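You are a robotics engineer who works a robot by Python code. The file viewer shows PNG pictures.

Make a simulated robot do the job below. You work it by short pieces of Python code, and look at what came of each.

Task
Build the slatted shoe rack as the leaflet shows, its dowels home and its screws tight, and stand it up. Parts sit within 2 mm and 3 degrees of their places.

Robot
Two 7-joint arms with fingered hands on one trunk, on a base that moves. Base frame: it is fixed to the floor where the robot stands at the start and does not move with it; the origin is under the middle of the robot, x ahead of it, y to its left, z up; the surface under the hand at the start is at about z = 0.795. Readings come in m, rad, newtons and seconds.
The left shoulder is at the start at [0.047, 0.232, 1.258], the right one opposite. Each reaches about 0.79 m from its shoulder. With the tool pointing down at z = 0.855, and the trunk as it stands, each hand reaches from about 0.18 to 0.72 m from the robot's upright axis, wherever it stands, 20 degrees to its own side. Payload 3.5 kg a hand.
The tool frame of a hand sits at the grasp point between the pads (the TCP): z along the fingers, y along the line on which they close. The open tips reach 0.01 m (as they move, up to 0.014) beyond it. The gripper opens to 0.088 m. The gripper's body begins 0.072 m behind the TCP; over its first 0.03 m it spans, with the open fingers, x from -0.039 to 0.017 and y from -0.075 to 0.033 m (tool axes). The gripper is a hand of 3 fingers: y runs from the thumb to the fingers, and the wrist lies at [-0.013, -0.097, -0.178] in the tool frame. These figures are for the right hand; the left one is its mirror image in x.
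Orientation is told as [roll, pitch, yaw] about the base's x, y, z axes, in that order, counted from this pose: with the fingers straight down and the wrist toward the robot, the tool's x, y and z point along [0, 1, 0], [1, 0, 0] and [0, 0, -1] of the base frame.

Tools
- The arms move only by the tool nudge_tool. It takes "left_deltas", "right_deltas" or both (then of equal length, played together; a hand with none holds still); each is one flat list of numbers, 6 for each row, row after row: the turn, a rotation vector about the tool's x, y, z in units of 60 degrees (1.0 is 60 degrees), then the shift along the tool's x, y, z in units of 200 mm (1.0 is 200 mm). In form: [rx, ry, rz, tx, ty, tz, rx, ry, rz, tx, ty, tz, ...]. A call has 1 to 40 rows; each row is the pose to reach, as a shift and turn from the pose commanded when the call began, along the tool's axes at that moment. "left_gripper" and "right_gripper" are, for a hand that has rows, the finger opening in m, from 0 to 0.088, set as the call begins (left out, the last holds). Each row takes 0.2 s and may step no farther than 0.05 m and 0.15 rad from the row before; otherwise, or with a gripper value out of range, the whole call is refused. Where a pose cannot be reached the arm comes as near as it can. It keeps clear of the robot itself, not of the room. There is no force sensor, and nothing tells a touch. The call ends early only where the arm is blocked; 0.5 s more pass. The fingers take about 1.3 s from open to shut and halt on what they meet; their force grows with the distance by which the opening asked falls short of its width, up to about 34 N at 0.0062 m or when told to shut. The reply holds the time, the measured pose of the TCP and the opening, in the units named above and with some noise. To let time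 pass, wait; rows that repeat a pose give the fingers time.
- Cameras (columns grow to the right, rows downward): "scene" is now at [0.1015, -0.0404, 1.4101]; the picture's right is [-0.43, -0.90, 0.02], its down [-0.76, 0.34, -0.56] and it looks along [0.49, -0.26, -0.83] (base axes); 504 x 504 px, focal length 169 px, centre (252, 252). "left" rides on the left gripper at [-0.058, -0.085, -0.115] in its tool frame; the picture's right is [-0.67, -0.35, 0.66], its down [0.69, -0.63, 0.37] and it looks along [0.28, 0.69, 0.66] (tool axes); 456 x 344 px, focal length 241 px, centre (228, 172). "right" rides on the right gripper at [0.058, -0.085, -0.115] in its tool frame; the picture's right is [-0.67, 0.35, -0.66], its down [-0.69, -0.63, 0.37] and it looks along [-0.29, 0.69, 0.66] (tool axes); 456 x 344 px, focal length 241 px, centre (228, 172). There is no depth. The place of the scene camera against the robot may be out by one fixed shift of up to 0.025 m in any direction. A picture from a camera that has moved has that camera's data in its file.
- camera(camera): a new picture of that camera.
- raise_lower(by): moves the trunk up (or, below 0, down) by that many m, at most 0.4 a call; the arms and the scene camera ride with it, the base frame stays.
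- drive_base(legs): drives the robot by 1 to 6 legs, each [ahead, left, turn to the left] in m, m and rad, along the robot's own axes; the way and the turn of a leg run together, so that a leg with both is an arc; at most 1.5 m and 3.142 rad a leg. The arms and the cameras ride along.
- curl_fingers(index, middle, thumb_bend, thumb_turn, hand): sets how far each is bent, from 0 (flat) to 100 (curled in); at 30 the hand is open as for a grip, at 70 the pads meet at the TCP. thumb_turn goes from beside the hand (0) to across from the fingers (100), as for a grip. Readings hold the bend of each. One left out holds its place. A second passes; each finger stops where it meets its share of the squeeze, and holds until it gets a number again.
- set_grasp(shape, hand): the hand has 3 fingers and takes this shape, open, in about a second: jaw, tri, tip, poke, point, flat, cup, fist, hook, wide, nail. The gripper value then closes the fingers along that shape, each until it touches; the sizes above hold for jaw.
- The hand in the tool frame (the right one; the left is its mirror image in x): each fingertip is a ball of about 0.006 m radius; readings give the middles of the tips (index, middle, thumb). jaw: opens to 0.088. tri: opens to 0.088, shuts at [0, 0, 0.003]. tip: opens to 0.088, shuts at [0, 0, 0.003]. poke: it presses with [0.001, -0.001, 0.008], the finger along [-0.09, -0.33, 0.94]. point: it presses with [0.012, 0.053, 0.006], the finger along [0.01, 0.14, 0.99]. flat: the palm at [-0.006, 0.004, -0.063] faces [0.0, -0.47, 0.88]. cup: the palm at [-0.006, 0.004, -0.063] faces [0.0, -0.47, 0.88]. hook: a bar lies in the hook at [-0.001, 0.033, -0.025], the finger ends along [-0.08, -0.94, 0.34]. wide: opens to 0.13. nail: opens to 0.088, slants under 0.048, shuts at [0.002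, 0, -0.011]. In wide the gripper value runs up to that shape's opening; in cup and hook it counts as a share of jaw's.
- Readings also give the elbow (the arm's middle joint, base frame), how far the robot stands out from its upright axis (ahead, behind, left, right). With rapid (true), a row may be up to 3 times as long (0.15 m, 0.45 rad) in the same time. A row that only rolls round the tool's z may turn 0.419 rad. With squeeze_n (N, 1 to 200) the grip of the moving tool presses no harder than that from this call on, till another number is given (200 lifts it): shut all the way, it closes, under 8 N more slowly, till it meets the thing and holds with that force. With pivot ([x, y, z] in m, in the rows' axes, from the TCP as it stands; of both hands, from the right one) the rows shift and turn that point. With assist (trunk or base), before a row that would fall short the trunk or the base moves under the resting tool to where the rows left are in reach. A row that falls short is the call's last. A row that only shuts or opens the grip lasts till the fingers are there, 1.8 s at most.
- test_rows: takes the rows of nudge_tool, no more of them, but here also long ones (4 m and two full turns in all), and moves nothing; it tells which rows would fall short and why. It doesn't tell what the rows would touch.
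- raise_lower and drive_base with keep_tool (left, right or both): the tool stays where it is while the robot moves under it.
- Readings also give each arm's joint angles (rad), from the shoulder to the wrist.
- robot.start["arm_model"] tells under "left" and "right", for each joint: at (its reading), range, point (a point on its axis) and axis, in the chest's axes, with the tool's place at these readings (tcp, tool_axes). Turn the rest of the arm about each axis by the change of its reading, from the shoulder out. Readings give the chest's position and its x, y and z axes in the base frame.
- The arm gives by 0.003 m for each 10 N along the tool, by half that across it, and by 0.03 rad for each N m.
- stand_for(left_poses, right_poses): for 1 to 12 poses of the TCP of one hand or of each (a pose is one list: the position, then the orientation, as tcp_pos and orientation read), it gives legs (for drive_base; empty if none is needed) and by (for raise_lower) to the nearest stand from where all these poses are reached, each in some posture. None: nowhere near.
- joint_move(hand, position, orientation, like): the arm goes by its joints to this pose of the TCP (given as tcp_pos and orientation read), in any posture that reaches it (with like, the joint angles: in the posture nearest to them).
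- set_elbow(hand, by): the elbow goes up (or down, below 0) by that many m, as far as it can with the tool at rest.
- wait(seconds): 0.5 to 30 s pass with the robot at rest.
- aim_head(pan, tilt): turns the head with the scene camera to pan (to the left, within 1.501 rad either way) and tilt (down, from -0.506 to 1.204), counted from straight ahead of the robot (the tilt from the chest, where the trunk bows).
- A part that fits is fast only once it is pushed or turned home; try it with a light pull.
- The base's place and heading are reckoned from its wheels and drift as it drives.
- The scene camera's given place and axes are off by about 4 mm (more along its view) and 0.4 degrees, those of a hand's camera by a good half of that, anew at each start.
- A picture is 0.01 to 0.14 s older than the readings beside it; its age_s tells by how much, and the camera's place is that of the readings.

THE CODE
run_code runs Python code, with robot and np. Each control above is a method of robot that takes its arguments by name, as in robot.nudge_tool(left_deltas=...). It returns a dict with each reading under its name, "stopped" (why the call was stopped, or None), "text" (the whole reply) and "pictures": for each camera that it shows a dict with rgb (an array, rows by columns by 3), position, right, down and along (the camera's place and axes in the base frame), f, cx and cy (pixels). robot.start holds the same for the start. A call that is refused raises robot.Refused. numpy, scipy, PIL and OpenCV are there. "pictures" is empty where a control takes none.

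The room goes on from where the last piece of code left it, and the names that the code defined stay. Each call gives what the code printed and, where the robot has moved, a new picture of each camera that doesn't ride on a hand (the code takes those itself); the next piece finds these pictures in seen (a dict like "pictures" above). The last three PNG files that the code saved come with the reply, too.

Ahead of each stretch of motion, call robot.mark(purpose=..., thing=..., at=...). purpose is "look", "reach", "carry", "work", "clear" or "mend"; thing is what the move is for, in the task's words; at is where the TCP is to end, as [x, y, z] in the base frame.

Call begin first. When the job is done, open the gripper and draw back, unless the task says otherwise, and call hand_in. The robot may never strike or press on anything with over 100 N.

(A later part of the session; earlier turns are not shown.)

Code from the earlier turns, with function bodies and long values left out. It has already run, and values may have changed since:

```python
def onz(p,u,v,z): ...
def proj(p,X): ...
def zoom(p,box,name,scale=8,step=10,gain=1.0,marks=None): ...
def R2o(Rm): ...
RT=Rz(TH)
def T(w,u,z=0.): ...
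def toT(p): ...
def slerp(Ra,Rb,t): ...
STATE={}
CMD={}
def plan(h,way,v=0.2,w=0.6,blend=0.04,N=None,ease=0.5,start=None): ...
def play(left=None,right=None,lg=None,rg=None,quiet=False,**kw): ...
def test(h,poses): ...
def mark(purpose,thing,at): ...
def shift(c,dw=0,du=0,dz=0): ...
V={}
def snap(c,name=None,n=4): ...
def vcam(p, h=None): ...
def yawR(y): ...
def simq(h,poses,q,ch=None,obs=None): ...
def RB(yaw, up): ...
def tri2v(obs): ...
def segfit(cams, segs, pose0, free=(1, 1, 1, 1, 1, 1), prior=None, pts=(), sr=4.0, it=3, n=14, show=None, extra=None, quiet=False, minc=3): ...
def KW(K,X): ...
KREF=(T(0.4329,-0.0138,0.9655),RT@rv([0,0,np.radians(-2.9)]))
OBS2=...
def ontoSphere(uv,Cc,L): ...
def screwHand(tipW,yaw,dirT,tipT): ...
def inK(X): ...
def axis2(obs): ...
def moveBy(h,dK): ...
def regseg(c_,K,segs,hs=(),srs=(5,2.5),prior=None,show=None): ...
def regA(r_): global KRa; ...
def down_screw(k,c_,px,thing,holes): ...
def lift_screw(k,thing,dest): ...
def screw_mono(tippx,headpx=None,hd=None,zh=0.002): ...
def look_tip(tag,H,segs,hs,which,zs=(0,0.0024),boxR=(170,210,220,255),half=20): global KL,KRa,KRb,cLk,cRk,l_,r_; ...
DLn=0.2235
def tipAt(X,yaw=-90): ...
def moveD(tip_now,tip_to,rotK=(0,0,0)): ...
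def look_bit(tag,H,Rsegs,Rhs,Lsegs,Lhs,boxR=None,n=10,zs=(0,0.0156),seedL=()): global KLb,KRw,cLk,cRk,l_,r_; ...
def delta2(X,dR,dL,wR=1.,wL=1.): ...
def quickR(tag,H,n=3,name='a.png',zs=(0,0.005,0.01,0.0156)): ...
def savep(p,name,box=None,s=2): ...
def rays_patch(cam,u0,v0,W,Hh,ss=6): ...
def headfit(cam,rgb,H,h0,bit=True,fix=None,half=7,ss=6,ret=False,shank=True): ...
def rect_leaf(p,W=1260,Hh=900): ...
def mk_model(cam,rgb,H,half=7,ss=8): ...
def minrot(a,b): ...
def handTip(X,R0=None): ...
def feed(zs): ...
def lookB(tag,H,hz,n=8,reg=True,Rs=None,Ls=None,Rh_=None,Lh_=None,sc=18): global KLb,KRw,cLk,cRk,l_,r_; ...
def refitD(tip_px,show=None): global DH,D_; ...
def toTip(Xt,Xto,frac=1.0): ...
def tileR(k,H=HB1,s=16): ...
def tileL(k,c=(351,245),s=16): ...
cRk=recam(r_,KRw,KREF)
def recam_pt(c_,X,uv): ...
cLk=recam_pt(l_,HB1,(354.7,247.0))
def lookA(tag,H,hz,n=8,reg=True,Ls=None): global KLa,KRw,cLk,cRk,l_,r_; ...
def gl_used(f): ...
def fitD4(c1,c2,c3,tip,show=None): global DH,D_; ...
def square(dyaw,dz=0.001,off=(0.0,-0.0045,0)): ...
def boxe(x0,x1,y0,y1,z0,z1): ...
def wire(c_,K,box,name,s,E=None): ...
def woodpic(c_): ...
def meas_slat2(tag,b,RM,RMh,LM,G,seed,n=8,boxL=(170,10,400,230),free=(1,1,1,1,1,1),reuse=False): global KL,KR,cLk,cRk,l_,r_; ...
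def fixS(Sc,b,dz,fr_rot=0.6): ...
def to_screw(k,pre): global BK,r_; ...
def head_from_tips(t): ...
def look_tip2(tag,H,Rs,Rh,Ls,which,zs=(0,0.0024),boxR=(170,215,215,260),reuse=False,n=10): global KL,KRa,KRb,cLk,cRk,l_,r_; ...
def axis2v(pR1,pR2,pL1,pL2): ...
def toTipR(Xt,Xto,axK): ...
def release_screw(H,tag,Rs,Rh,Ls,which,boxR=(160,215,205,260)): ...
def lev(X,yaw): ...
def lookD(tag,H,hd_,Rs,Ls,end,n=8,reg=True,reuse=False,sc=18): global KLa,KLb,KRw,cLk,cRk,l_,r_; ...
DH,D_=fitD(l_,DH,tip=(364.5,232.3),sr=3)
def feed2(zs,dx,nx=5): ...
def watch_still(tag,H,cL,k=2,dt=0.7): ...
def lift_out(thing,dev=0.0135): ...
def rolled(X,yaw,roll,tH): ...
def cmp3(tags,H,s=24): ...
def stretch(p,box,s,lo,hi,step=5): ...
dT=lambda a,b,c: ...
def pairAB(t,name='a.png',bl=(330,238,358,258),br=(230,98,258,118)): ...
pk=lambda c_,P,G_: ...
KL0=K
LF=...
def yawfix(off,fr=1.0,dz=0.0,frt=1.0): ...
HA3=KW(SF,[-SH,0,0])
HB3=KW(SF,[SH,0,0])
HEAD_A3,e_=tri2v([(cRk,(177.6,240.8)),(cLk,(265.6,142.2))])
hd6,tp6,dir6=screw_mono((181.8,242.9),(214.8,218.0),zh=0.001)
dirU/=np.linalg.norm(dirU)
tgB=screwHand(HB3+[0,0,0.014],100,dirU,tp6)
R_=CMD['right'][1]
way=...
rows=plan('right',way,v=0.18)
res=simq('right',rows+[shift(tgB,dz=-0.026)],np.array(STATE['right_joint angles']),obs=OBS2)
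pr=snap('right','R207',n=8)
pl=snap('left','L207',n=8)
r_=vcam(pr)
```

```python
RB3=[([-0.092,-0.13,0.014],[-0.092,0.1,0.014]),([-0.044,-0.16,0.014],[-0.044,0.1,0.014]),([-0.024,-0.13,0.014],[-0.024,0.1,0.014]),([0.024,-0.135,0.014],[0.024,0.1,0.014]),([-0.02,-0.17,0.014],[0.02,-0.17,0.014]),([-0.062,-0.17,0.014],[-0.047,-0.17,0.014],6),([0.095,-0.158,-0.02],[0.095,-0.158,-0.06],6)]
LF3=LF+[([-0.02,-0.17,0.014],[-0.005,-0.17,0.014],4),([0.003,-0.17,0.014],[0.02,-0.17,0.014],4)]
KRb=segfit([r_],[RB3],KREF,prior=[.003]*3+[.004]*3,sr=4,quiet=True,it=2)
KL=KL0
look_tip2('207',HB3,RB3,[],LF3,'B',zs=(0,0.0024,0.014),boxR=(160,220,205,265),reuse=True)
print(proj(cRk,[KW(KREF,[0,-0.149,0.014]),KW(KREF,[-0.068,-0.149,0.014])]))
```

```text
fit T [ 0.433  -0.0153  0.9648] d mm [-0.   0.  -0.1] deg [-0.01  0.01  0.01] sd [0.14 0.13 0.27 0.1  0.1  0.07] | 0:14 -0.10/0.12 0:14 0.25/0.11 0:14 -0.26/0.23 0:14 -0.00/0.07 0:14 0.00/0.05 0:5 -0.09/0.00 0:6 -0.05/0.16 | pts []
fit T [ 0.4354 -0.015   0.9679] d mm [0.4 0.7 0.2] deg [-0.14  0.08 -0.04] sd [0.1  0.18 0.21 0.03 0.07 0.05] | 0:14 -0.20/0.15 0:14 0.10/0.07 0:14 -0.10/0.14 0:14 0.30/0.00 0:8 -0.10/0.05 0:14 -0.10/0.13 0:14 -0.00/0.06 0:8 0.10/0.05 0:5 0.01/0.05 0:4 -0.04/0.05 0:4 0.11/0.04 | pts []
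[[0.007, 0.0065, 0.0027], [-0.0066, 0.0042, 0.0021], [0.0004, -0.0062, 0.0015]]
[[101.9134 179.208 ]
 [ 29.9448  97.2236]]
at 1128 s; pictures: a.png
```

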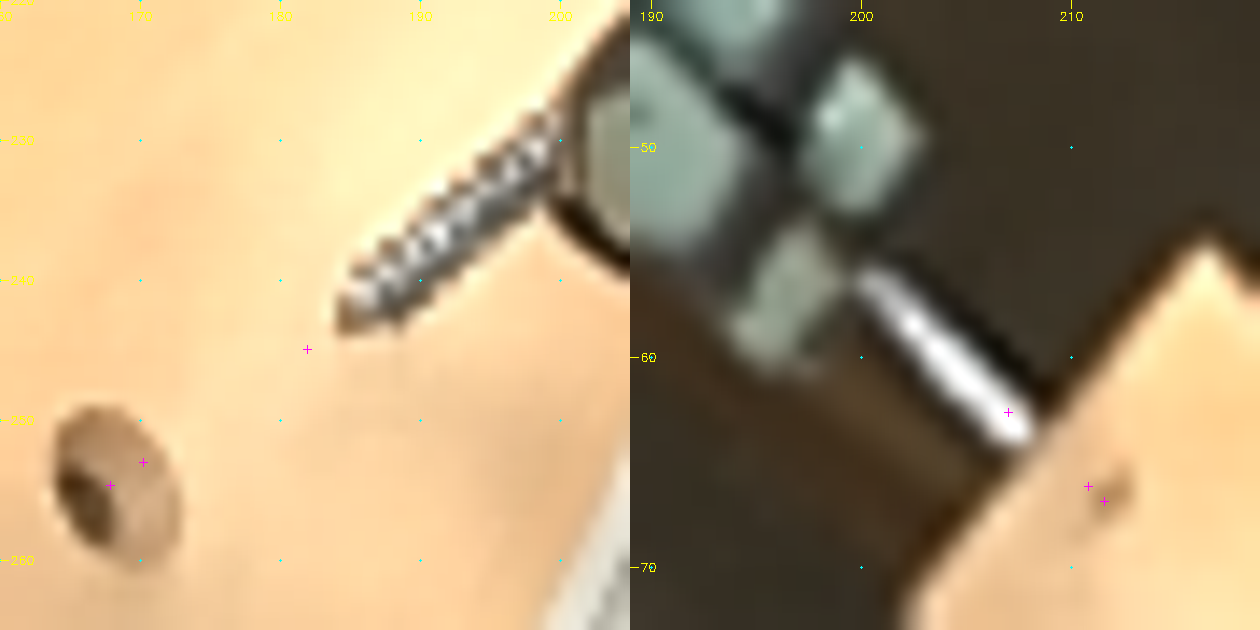

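```python
Xt,e1=tri2v([(cRk,(184.0,243.8)),(cLk,(208.4,64.3))]); print(toT(Xt),e1,(KREF[1].T@(Xt-HB3))*1e3)
Hh=onz(cRk,168.3,254.9,HB3[2]); print('hole',(KREF[1].T@(Hh-HB3))*1e3)
ax=axis2v((184.0,243.8),(199.5,230.8),(207.3,63.3),(200.6,56.7))
print(proj(cRk,[Xt+ax*0.015,Xt+ax*0.03]),proj(cLk,[Xt+ax*0.015,Xt+ax*0.03]))
toTool=lambda X,K_:r_['tool'][1].T@((K_[0]+K_[1]@KREF[1].T@(X-KREF[0]))-r_['tool'][0])
print('head in tool',toTool(Xt+ax*0.03,KRb),'tip',toTool(Xt,KRb))
hd6,tp6,dir6=screw_mono((184.0,243.8),(214.8,218.0),zh=0.002)
print('mono tip K',(KREF[1].T@(KREF[0]+KREF[1]@KRb[1].T@(r_['tool'][0]+r_['tool'][1]@tp6-KRb[0])-HB3))*1e3,'axis',-(KRb[1].T@r_['tool'][1]@dir6))
```

```text
[ 0.4935 -0.1611  0.9912] [[-0.8, -0.6], [-0.3, 0.2]] [ 0.7827  5.1604 11.7246]
hole [0.3522 0.1735 0.    ]
axis K [-0.044  0.178  0.983] plane angle sin 0.25
[[199.0098 229.9261]
 [215.258  216.2802]] [[203.6272  60.0579]
 [198.9044  55.4146]]
head in tool [-0.0007  0.0051  0.0061] tip [-0.0005 -0.0117  0.031 ]
head [0.001  0.0008 0.002 ] tip [-0.0003 -0.0128  0.0287] dir [-0.043 -0.455  0.889]
mono tip K [ 0.9717  3.2047 13.3844] axis [-0.0683  0.0479  0.9965]
at 1128 s; pictures: none, as the robot has not moved
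```

```python
HB3=Hh.copy(); Xt=HB3+KREF[1]@np.array([0.0006,0.0036,0.0129])
tg=toTipR(Xt,HB3+[0,0,0.0024],(-0.06,0.06)); mid=toTipR(Xt,HB3+[0,0,0.007],(-0.055,0.055))
print(np.degrees(R2o(RT.T@tg[1])))
play(right=plan('right',[mid,tg],N=4,blend=0.003))
look_tip2('208',HB3,RB3,[],LF3,'B',zs=(0,0.0024),boxR=(160,220,205,265))
```

```text
[  2.1686 -27.8637  98.8897]
right t=1129.4 T [ 0.4935 -0.1694  1.0132] rpy [  2.1 -28.1  98.8] dev mm [-1.3  0.5 -0.4] deg [ 0.22 -0.01 -0.15] grip 0.0012 elb [ 0.38 -0.56  1.04] q [ 1.    0.91 -0.58  1.8   2.35 -1.22 -0.42] 
fit T [ 0.4324 -0.0145  0.9658] d mm [0. 0. 0.] deg [ 0.01 -0.   -0.01] sd [0.16 0.14 0.26 0.09 0.09 0.08] | 0:14 -0.05/0.08 0:14 0.30/0.16 0:14 -0.20/0.17 0:14 0.01/0.10 0:14 0.01/0.05 0:6 -0.10/0.05 0:6 0.00/0.30 | pts []
fit T [ 0.4354 -0.015   0.9679] d mm [-0.   0.   0.1] deg [-0.    0.02  0.  ] sd [0.1  0.18 0.21 0.03 0.07 0.05] | 0:14 -0.15/0.17 0:14 0.10/0.05 0:14 -0.10/0.11 0:14 0.30/0.03 0:8 -0.10/0.04 0:14 -0.10/0.12 0:14 -0.00/0.06 0:8 0.10/0.03 0:5 0.00/0.05 0:4 -0.10/0.04 0:4 0.05/0.05 | pts []
[[0.007, 0.0065, 0.0027], [-0.0066, 0.0042, 0.0021], [0.0004, -0.0062, 0.0015]]
at 1129 s; pictures: scene, a.png
```

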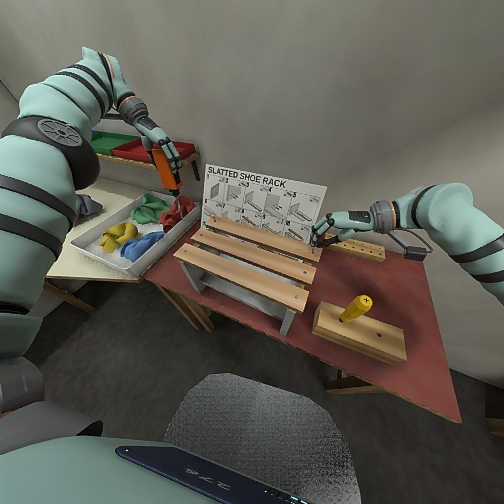

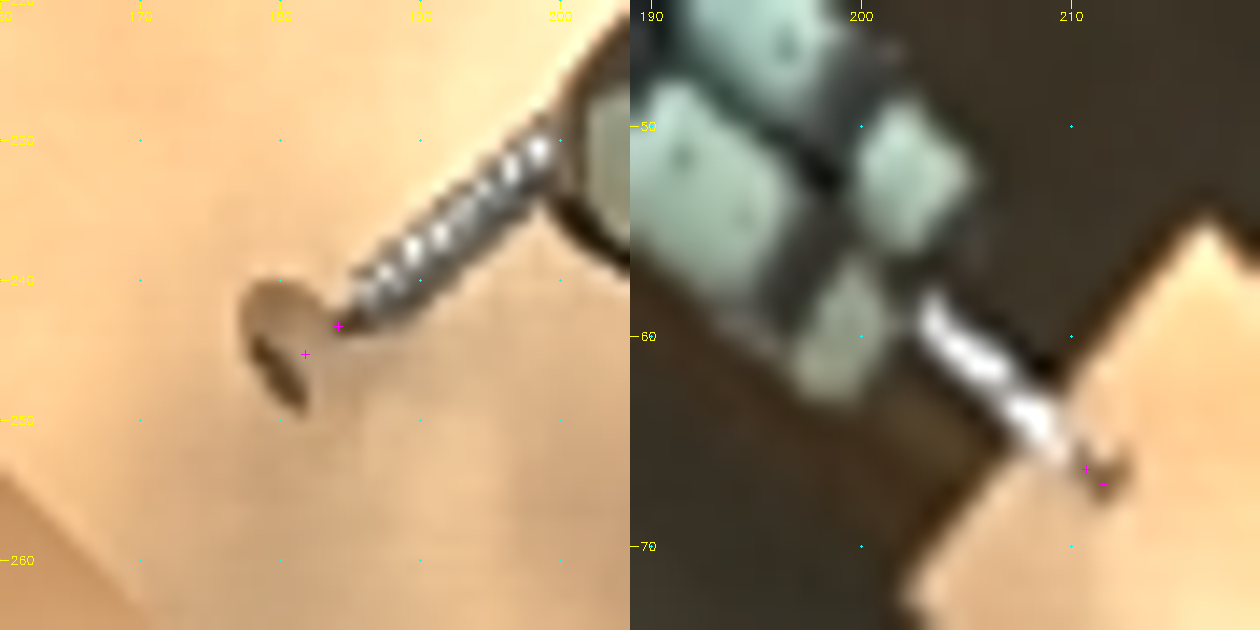

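```python
p_,R_=CMD['right']
rows=plan('right',[(p_-[0,0,0.014],R_)],v=0.014)
mark('carry','screw',rows[-1][0]); play(right=rows)
look_tip2('209',HB3,RB3,[],LF3,'B',zs=(0,0.015),boxR=(175,205,220,250))
```

```text
right t=1131.1 T [ 0.4938 -0.1706  1.0005] rpy [  2.  -27.8  98.8] dev mm [-0.9 -0.7  0.9] deg [ 0.   -0.15 -0.15] grip 0.0012 elb [ 0.37 -0.56  1.03] q [ 0.98  0.9  -0.58  1.79  2.33 -1.22 -0.44] 
fit T [ 0.4328 -0.0161  0.9659] d mm [-0.  -0.1 -0. ] deg [-0.02 -0.    0.  ] sd [0.17 0.15 0.24 0.09 0.08 0.08] | 0:14 -0.03/0.09 0:14 0.26/0.16 0:14 -0.20/0.24 0:14 0.01/0.08 0:14 -0.00/0.06 0:6 -0.05/0.05 0:5 -0.08/0.12 | pts []
fit T [ 0.4354 -0.015   0.9679] d mm [-0.  -0.1 -0.1] deg [-0. -0. -0.] sd [0.1  0.18 0.21 0.03 0.07 0.05] | 0:14 -0.16/0.16 0:14 0.10/0.06 0:14 -0.10/0.12 0:14 0.30/0.05 0:8 -0.11/0.04 0:14 -0.10/0.10 0:14 0.00/0.07 0:8 0.09/0.00 0:5 0.00/0.05 0:4 -0.10/0.04 0:4 0.05/0.05 | pts []
[[0.007, 0.0065, 0.0027], [-0.0066, 0.0042, 0.0021], [0.0004, -0.0062, 0.0015]]
at 1131 s; pictures: scene, a.png
```

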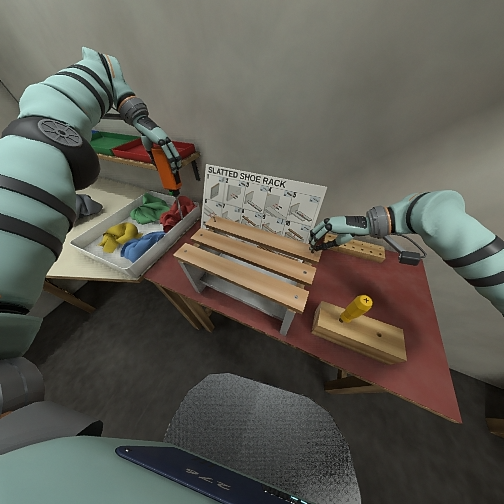

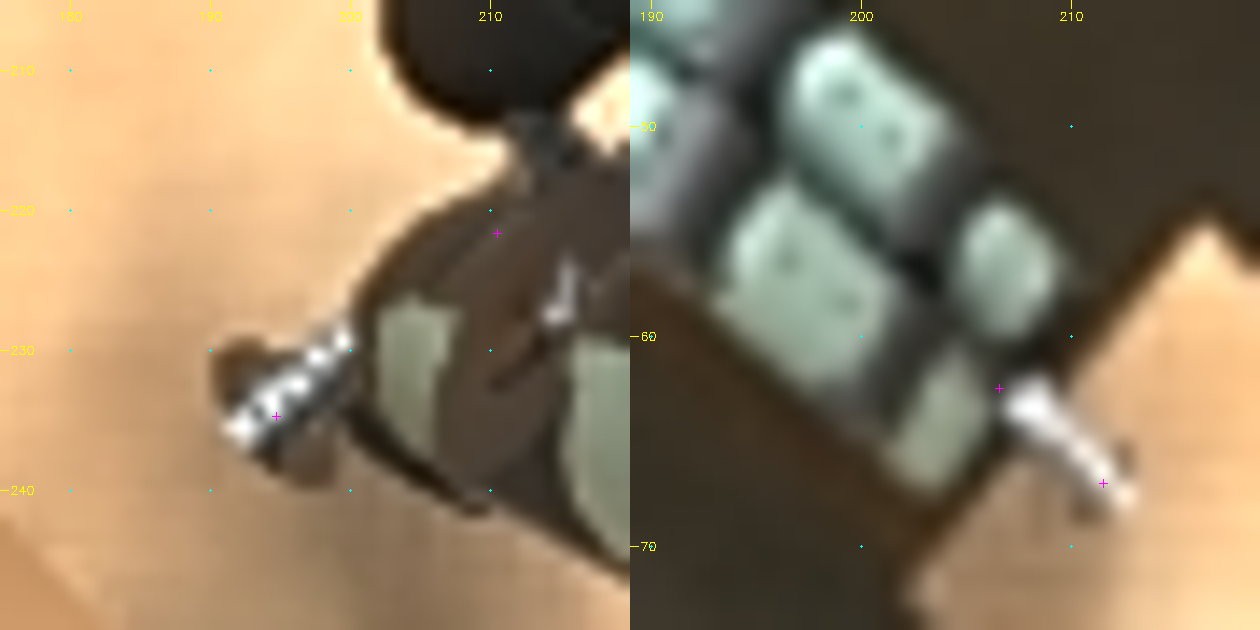

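```python
release_screw(HB3,'210',RB3,[],LF3,'B',boxR=(150,225,195,270))
```

```text
right t=1134.0 T [ 0.4936 -0.1695  1.0349] rpy [  2.1 -27.8  98.9] dev mm [-1.1  0.4  0.3] deg [-0.06 -0.1  -0.06] grip 0.0165 elb [ 0.38 -0.55  1.05] q [ 1.04  0.92 -0.57  1.8   2.37 -1.24 -0.38] 
fit T [ 0.4326 -0.0149  0.9652] d mm [-0.  -0.  -0.1] deg [-0.03  0.04  0.01] sd [0.16 0.15 0.29 0.11 0.1  0.07] | 0:14 -0.07/0.11 0:14 0.30/0.12 0:14 -0.20/0.18 0:14 -0.01/0.06 0:14 0.01/0.06 0:3 -0.06/0.05 0:4 -0.02/0.05 | pts []
fit T [ 0.4355 -0.015   0.968 ] d mm [0.  0.  0.1] deg [-0. -0. -0.] sd [0.1  0.18 0.21 0.03 0.07 0.05] | 0:14 -0.10/0.14 0:14 0.09/0.06 0:14 -0.10/0.14 0:14 0.31/0.03 0:8 -0.09/0.03 0:14 -0.09/0.10 0:14 0.01/0.05 0:8 0.10/0.03 0:5 -0.00/0.05 0:4 -0.10/0.04 0:4 0.10/0.04 | pts []
[[0.0079, 0.0143, 0.0027], [-0.007, 0.0138, 0.0036], [0.0004, -0.0143, 0.002]]
at 1134 s; pictures: scene, a.png
```

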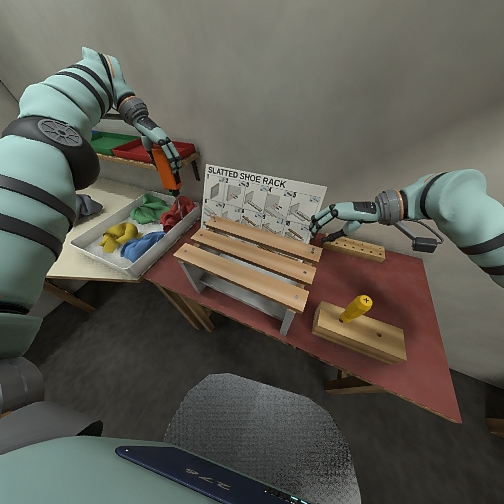

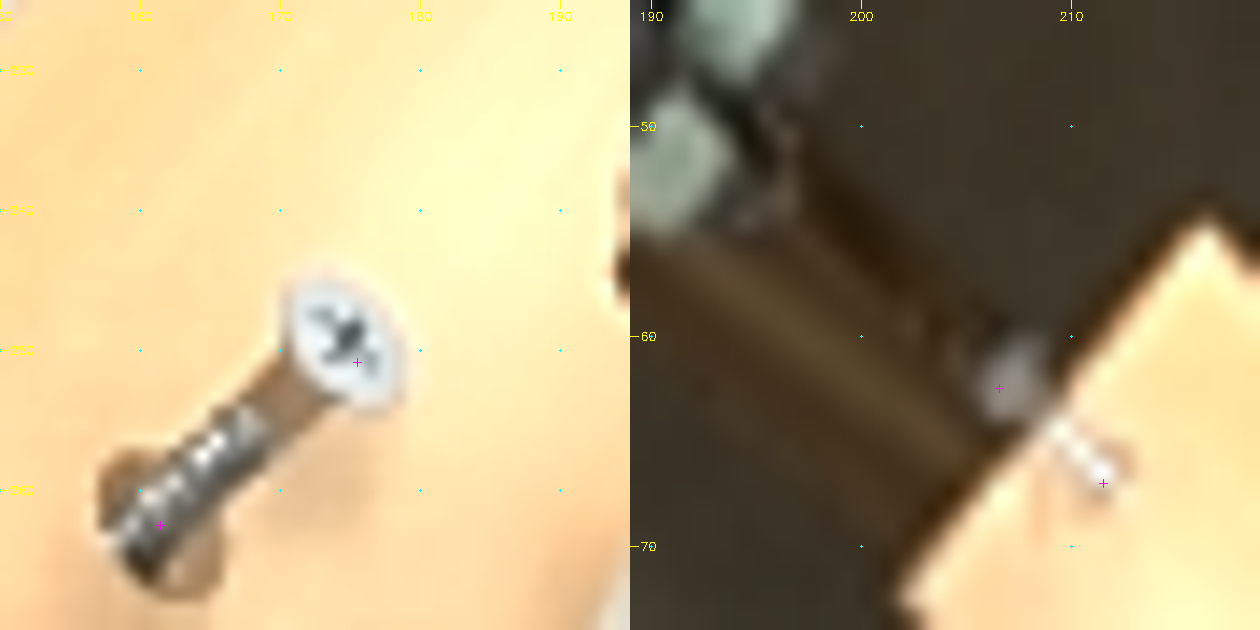

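```python
HEAD_B3=onz(cRk,174.4,249.6,HB3[2]+0.015); print((KREF[1].T@(HEAD_B3-HB3))*1e3, tri2v([(cRk,(174.4,249.6)),(cLk,(207.3,62.0))]))
zoom(V['L210'],(230,195,360,280),'a.png',scale=10,gain=1.9); print(STATE['left_fingertips'])
```

```text
[-1.1676  0.0625 15.    ] (array([ 0.4215, -0.302 ,  0.9942]), [[-0.4, -0.3], [-0.1, 0.1]])
[[-0.006, 0.024, 0.0037], [0.0077, 0.0218, 0.0025], [-0.0083, -0.0275, 0.0033]]
at 1134 s; pictures: a.png
```

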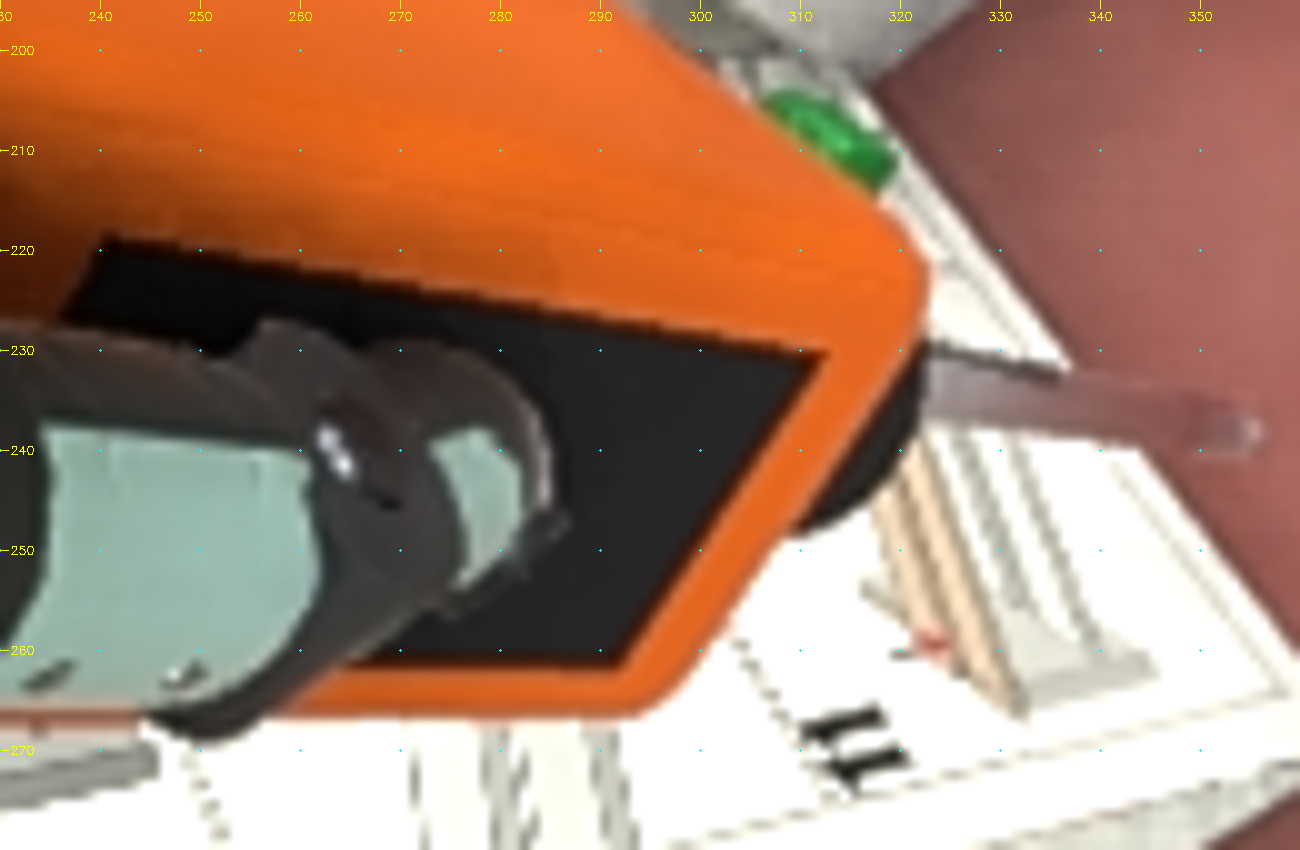

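```python
l_=vcam(V['L210'])
fitD4((240.5,218.6),(312.5,230.3),(291.6,262.0),(356.3,238.3),show=((200,150,400,320),'b.png',5))
def handD(X,yaw,frac=1.0):
    Rm=yawR(yaw); ax=Rm@DH[1][:,2]; Rm=minrot(ax,ax*(1-frac)+np.array([0,0,frac]))@Rm; tipT=DH[0]-DH[1][:,2]*DLn
    return (X-Rm@tipT,Rm)
tgL=handD(HEAD_A3+[0,0,0.012],-100); print(toT(tgL[0]),np.degrees(R2o(RT.T@tgL[1])))
wayL=[handD(T(0.522,0.235,1.005),-94,0.5),handD(T(0.51,0.17,1.018),-99),tgL]
rowsL=plan('left',wayL,v=0.12); print(len(rowsL)); test('left',rowsL); print(simq('left',rowsL,np.array(STATE['left_joint angles']),obs=OBS2))
print([toT(p+Rm@(DH[0]-DH[1][:,2]*DLn)).round(3).tolist() for p,Rm in rowsL])
watchF=(T(0.565,-0.258,1.045),RB(100,15))
rowsR=plan('right',[watchF],N=len(rowsL)); test('right',rowsR); print(simq('right',rowsR,np.array(STATE['right_joint angles']),obs=OBS2))
```

```text
fit T [0.543  0.2733 1.1603] d mm [ 0.  -0.1 -0.1] deg [ 0.01  0.01 -0.01] sd [0.25 0.43 0.55 0.11 0.11 0.3 ] | 0:2 -0.03/0.00 0:6 0.03/0.14 0:10 0.04/0.12 1:10 0.11/0.84 | pts [[-0.2, 0.1]]
top in tool [ 0.0102 -0.0038 -0.0513] axis in tool [-0.157  0.016  0.987] twist 12.3 axis T [0.153 0.02  0.988] tip T [0.5088 0.2689 0.9395] px [356.1 238.4]
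[0.5044 0.1285 1.1777] [  9.0624   0.9171 -99.9273]
10
every row is in reach
left fingertips at the last pose, as now bent (base frame): [[0.504, -0.043, 1.172], [0.518, -0.047, 1.175], [0.526, 0.003, 1.173]]
(array([ 2.303 ,  1.1676, -2.0091,  1.194 , -0.889 ,  1.7985,  0.9522]), {'e': 0.0, 'm': 0.34, 'yellow': 0.425, 'A': 0.181, 'B': 0.329, 'leaf': 0.142, 'body': 0.369}, array([0.22, 0.25, 1.32]))
[[0.506, 0.266, 0.943], [0.509, 0.26, 0.955], [0.514, 0.25, 0.975], [0.518, 0.236, 0.994], [0.518, 0.217, 1.007], [0.515, 0.195, 1.013], [0.511, 0.172, 1.015], [0.508, 0.15, 1.012], [0.507, 0.136, 1.008], [0.507, 0.131, 1.007]]
every row is in reach
right fingertips at the last pose, as now bent (base frame): [[0.459, -0.396, 1.045], [0.472, -0.399, 1.045], [0.462, -0.424, 1.039]]
(array([ 1.1954,  1.0347, -0.6221,  1.4978,  2.5736, -1.6162, -0.4343]), {'e': 0.0, 'm': 0.289, 'yellow': 0.102, 'A': 0.287, 'B': 0.053, 'leaf': 0.121, 'body': 0.283}, array([ 0.39, -0.56,  1.1 ]))
at 1134 s; pictures: scene, b.png
```

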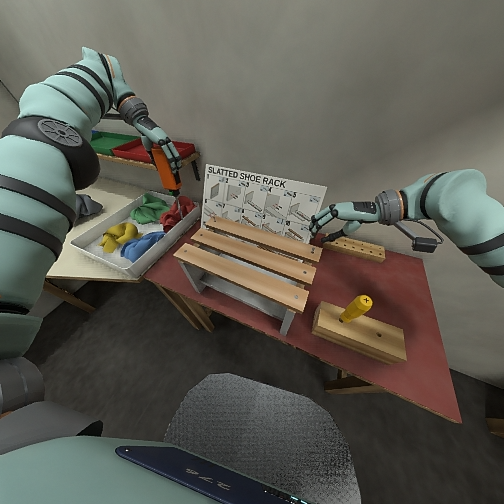

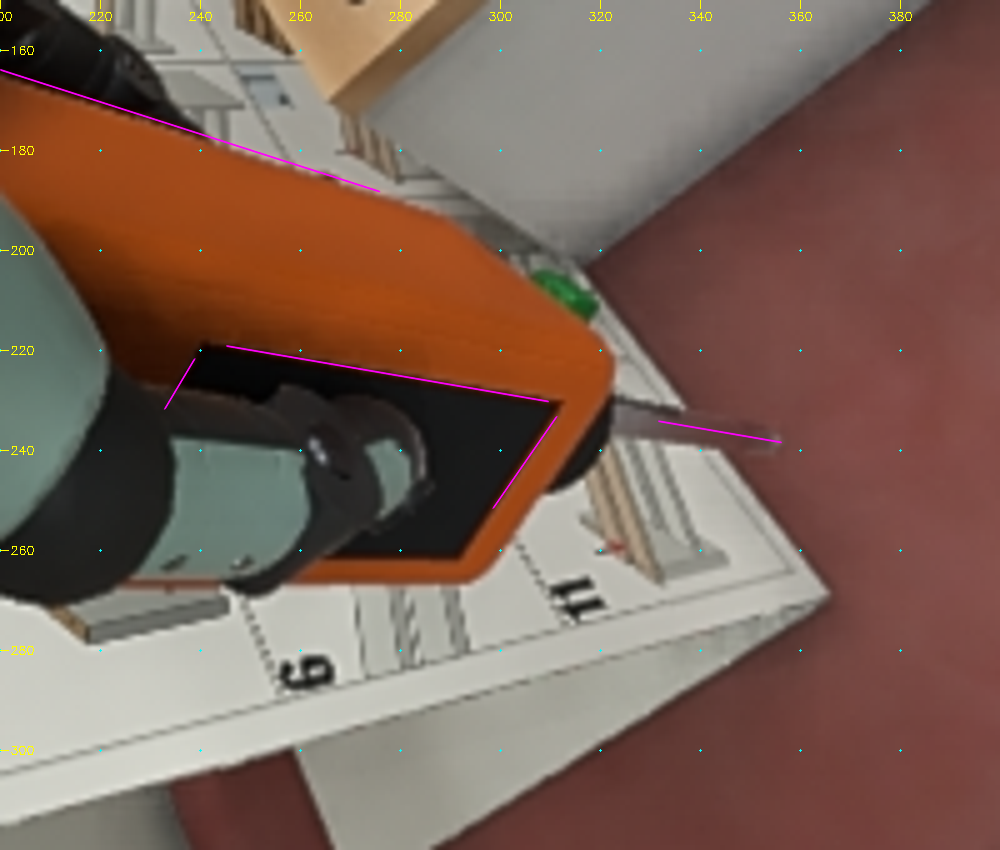

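```python
mark('reach','far slat screw at side A',tgL[0])
play(left=rowsL,right=rowsR); print(STATE['left_fingertips'])
pr=snap('right','R211',n=8); pl=snap('left','L211',n=8); r_=vcam(pr); l_=vcam(pl)
ET=boxe(-0.024,0.024,-0.17,0.17,0.014,0.014)+boxe(0.044,0.092,-0.17,0.17,0.014,0.014)+boxe(-0.092,-0.044,-0.17,0.17,0.014,0.014)
wire(r_,KREF,(0,30,330,310),'a.png',4,E=ET); wire(l_,KREF,(200,100,456,344),'b.png',5,E=ET)
```

```text
left t=1136.5 T [0.503  0.1282 1.1774] rpy [   9.2    0.9 -100.1] dev mm [-1.4 -0.4 -0.3] deg [-0.03 -0.16 -0.19] grip 0.0339 elb [0.22 0.26 1.31] q [ 2.2   1.2  -1.81  1.2  -1.03  1.85  1.  ] 
right t=1136.5 T [ 0.5641 -0.2592  1.044 ] rpy [ -0.  -14.9 100.1] dev mm [-0.9 -1.2 -1. ] deg [-0.1  -0.02  0.14] grip 0.0165 elb [ 0.38 -0.57  1.1 ] q [ 1.2   1.04 -0.64  1.51  2.57 -1.6  -0.44] 
[[-0.006, 0.024, 0.0037], [0.0077, 0.0218, 0.0025], [-0.0083, -0.0275, 0.0033]]
at 1136 s; pictures: scene, a.png, b.png
```

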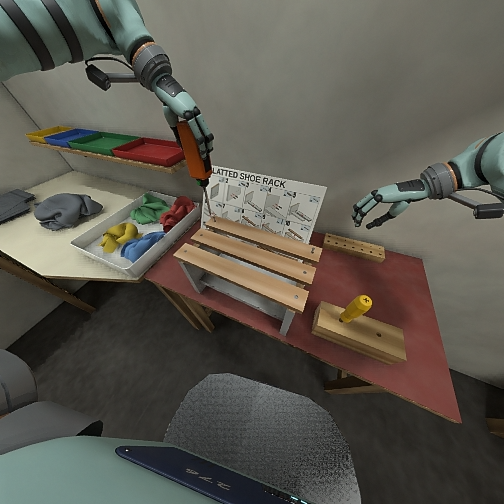

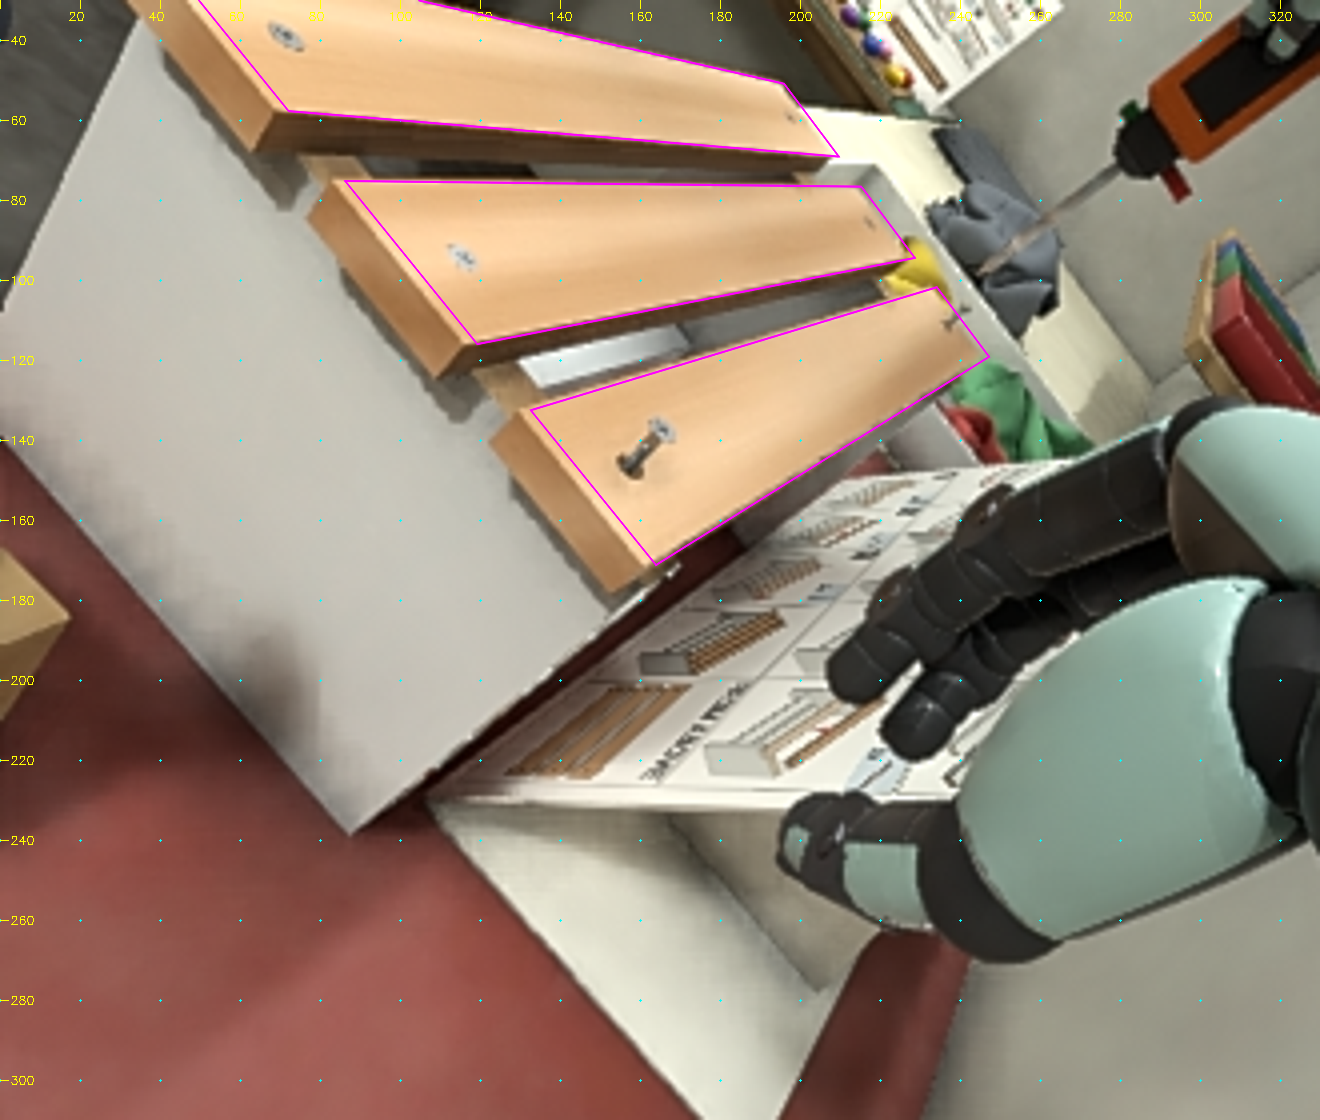

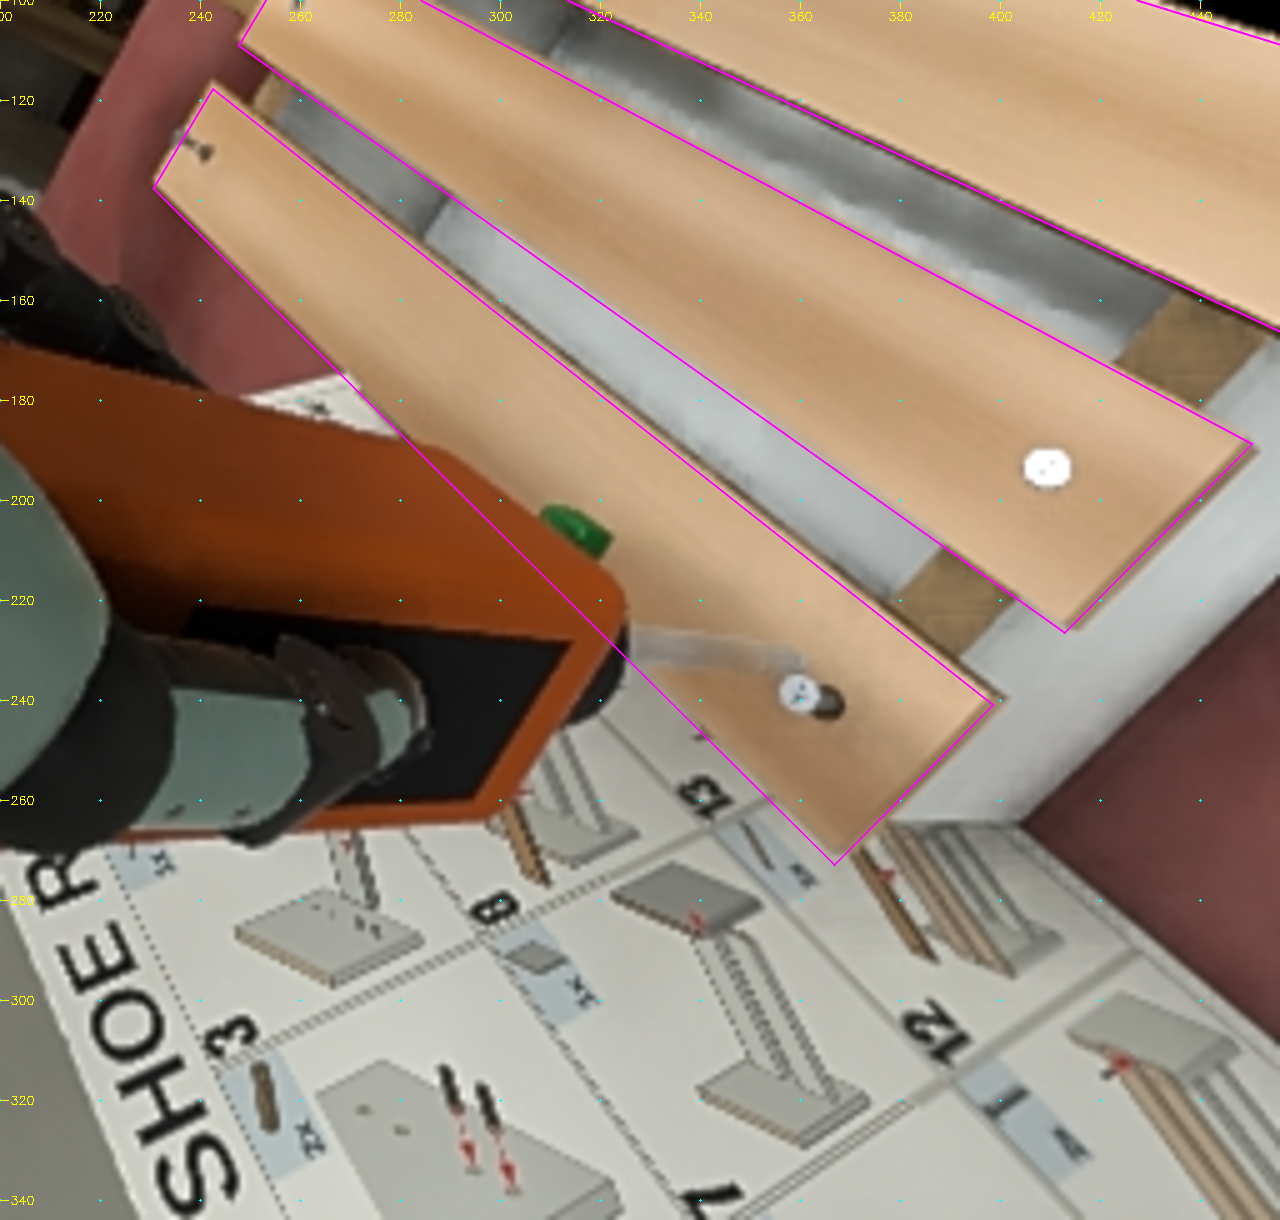

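```python
RWF=[([-0.044,-0.16,0.014],[-0.044,0.1,0.014]),([-0.024,-0.13,0.014],[-0.024,0.1,0.014]),([0.024,-0.16,0.014],[0.024,0.1,0.014]),([-0.02,-0.17,0.014],[0.02,-0.17,0.014]),([-0.075,-0.17,0.014],[-0.047,-0.17,0.014],6),([-0.02,-0.158,-0.17],[0.09,-0.158,-0.17]),([0.095,-0.158,-0.07],[0.095,-0.158,-0.16]),([-0.095,-0.158,-0.02],[-0.095,-0.158,-0.1],8),([-0.02,0.17,0.014],[0.01,0.17,0.014],5)]
LAF=[([-0.024,-0.1,0.014],[-0.024,0.13,0.014]),([0.024,-0.12,0.014],[0.024,0.13,0.014]),([-0.02,0.17,0.014],[0.02,0.17,0.014]),([-0.044,-0.05,0.014],[-0.044,0.13,0.014]),([0.03,0.158,-0.17],[0.09,0.158,-0.17]),([-0.02,-0.17,0.014],[0.02,-0.17,0.014],6),([0.027,0.14,0],[0.041,0.14,0],4),([-0.041,0.14,0],[-0.027,0.14,0],4)]
KRw=regseg(r_,KREF,RWF,[],srs=(4,2.5))
KLa=segfit([l_],[LAF],KL0,pts=[(0,[0,0.149,0.014],(409.4,193.5),0.3)],prior=[.003]*3+[.004]*3,sr=4,it=2)
lookD('211',HA3,HEAD_A3,RWF,LAF,'A',reuse=True); print(proj(cLk,KW(KREF,[0,0.149,0.014])))
zoom(l_,(230,195,375,280),'b.png',scale=9,gain=1.9)
```

```text
fit T [ 0.4322 -0.0169  0.9649] d mm [-0.  0. -0.] deg [-0.01 -0.02  0.01] sd [0.19 0.19 0.23 0.04 0.07 0.07] | 0:14 0.21/0.13 0:14 -0.19/0.24 0:14 0.00/0.10 0:14 0.10/0.07 0:6 -0.16/0.05 0:14 -0.10/0.06 0:14 -0.39/0.39 0:8 0.09/0.11 0:5 0.20/0.14 | pts []
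fit T [ 0.4317 -0.0149  0.966 ] d mm [-3.4  0.9 -1.7] deg [-0.03  0.03 -0.43] sd [0.1  0.1  0.34 0.04 0.21 0.06] | 0:14 -0.05/0.12 0:14 -0.09/0.09 0:14 0.07/0.10 0:14 0.11/0.11 0:14 0.00/0.04 0:6 0.11/0.07 0:4 -0.19/0.08 0:4 0.06/0.18 | pts [[-0.0, 0.4]]
fit T [ 0.4322 -0.0169  0.9649] d mm [-0.  0. -0.] deg [-0.    0.    0.01] sd [0.19 0.2  0.24 0.04 0.07 0.07] | 0:14 0.21/0.13 0:14 -0.20/0.24 0:14 -0.01/0.11 0:14 0.10/0.07 0:6 -0.15/0.05 0:14 -0.10/0.06 0:14 -0.38/0.39 0:8 0.10/0.11 0:5 0.22/0.17 | pts []
fit T [ 0.4317 -0.0149  0.966 ] d mm [-0.  0.  0.] deg [ 0.    0.02 -0.01] sd [0.09 0.1  0.33 0.04 0.17 0.05] | 0:14 -0.10/0.10 0:14 -0.01/0.09 0:14 0.06/0.09 0:14 0.10/0.10 0:14 -0.01/0.05 0:6 0.10/0.07 0:4 -0.14/0.12 0:4 0.11/0.19 | pts []
[409.3344 193.9074]
at 1136 s; pictures: a.png, b.png
```

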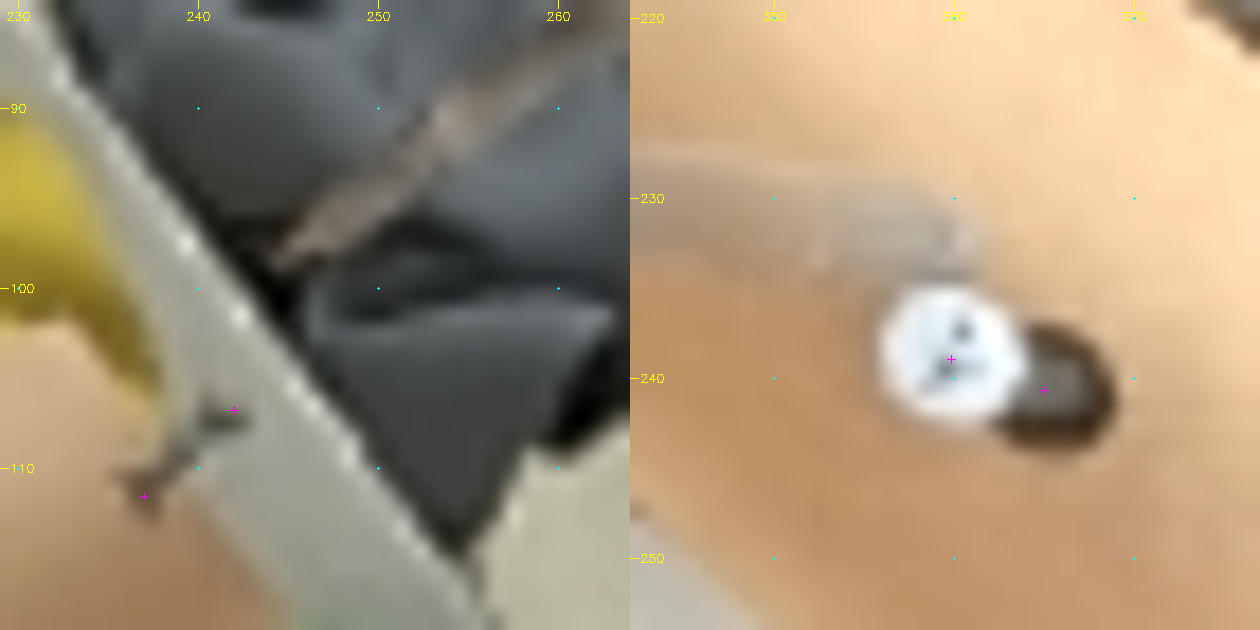

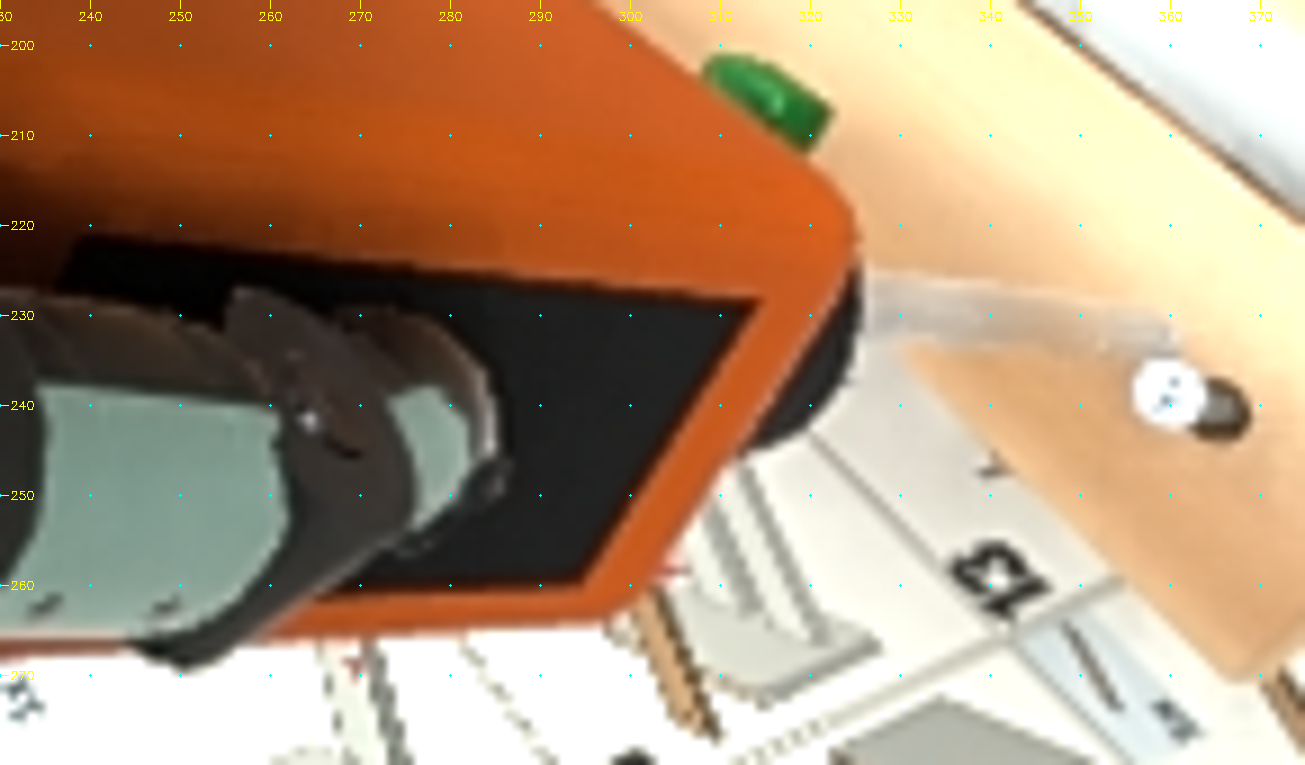

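```python
fitD4((238.7,221.0),(314.5,228.3),(294.6,259.8),(361.0,232.5))
Xt,e1=tri2v([(cRk,(244.2,98.8)),(cLk,(361.0,232.5))]); Xh,e2=tri2v([(cRk,(241.6,107.1)),(cLk,(359.9,238.7))])
print(toT(Xt),e1,toT(Xh),e2,toT(HEAD_A3),toT(HA3))
tg=toTip(Xt,Xh+[0,0,0.004],frac=1); print(toT(tg[0]),np.degrees(R2o(RT.T@tg[1])))
```

```text
fit T [0.5077 0.1317 1.2302] d mm [ 0. -0. -0.] deg [0.01 0.01 0.  ] sd [0.23 0.46 0.55 0.13 0.11 0.27] | 0:1 -0.04/0.00 0:6 0.04/0.11 0:10 -0.01/0.14 1:10 0.04/0.78 | pts [[-0.1, 0.1]]
top in tool [ 0.0124 -0.0051 -0.0514] axis in tool [-0.202  0.027  0.979] twist 12.4 axis T [0.045 0.004 0.999] tip T [0.4978 0.1308 1.0069] px [360.9 232.6]
[0.4977 0.1325 1.0082] [[0.1, 0.1], [0.2, -0.3]] [0.5069 0.1307 0.9935] [[-0.0, -0.0], [-0.0, 0.0]] [0.5069 0.1311 0.9946] [0.5078 0.1314 0.9795]
[0.5061 0.126  1.1672] [ 11.5447   1.5898 -99.873 ]
at 1136 s; pictures: none, as the robot has not moved
```

```python
HEAD_A3=(Xh+HEAD_A3)/2
tg=toTip(Xt,HEAD_A3+[0,0,0.004],frac=1); mid=toTip(Xt,HEAD_A3+[0,0,0.008],frac=0.9)
mark('work','far slat screw at side A',tg[0])
play(left=plan('left',[mid,tg],N=5,blend=0.003)); print(STATE['left_fingertips'])
lookD('212',HA3,HEAD_A3,RWF,LAF,'A')
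```

```text
left t=1137.9 T [0.5066 0.1274 1.1677] rpy [  11.6    1.7 -100.1] dev mm [0.5 1.2 0. ] deg [ 0.07 -0.04 -0.24] grip 0.0339 elb [0.22 0.26 1.3 ] q [ 2.18  1.23 -1.79  1.27 -1.01  1.75  1.03] 
[[-0.006, 0.024, 0.0037], [0.0077, 0.0218, 0.0025], [-0.0083, -0.0275, 0.0033]]
fit T [ 0.4326 -0.0171  0.9651] d mm [ 0. -0.  0.] deg [ 0.   -0.   -0.01] sd [0.19 0.19 0.23 0.04 0.08 0.07] | 0:14 0.20/0.14 0:14 -0.20/0.29 0:14 -0.00/0.12 0:14 0.08/0.05 0:6 -0.21/0.07 0:14 -0.10/0.08 0:14 -0.30/0.38 0:8 0.15/0.12 0:5 0.12/0.13 | pts []
fit T [ 0.4336 -0.0147  0.9668] d mm [-0. -0. -0.] deg [-0.   -0.01  0.01] sd [0.09 0.1  0.32 0.04 0.16 0.05] | 0:14 -0.04/0.20 0:14 -0.09/0.08 0:14 0.05/0.08 0:14 0.06/0.08 0:14 0.00/0.07 0:6 0.09/0.07 0:4 -0.20/0.09 0:4 -0.05/0.25 | pts []
at 1138 s; pictures: scene, a.png
```

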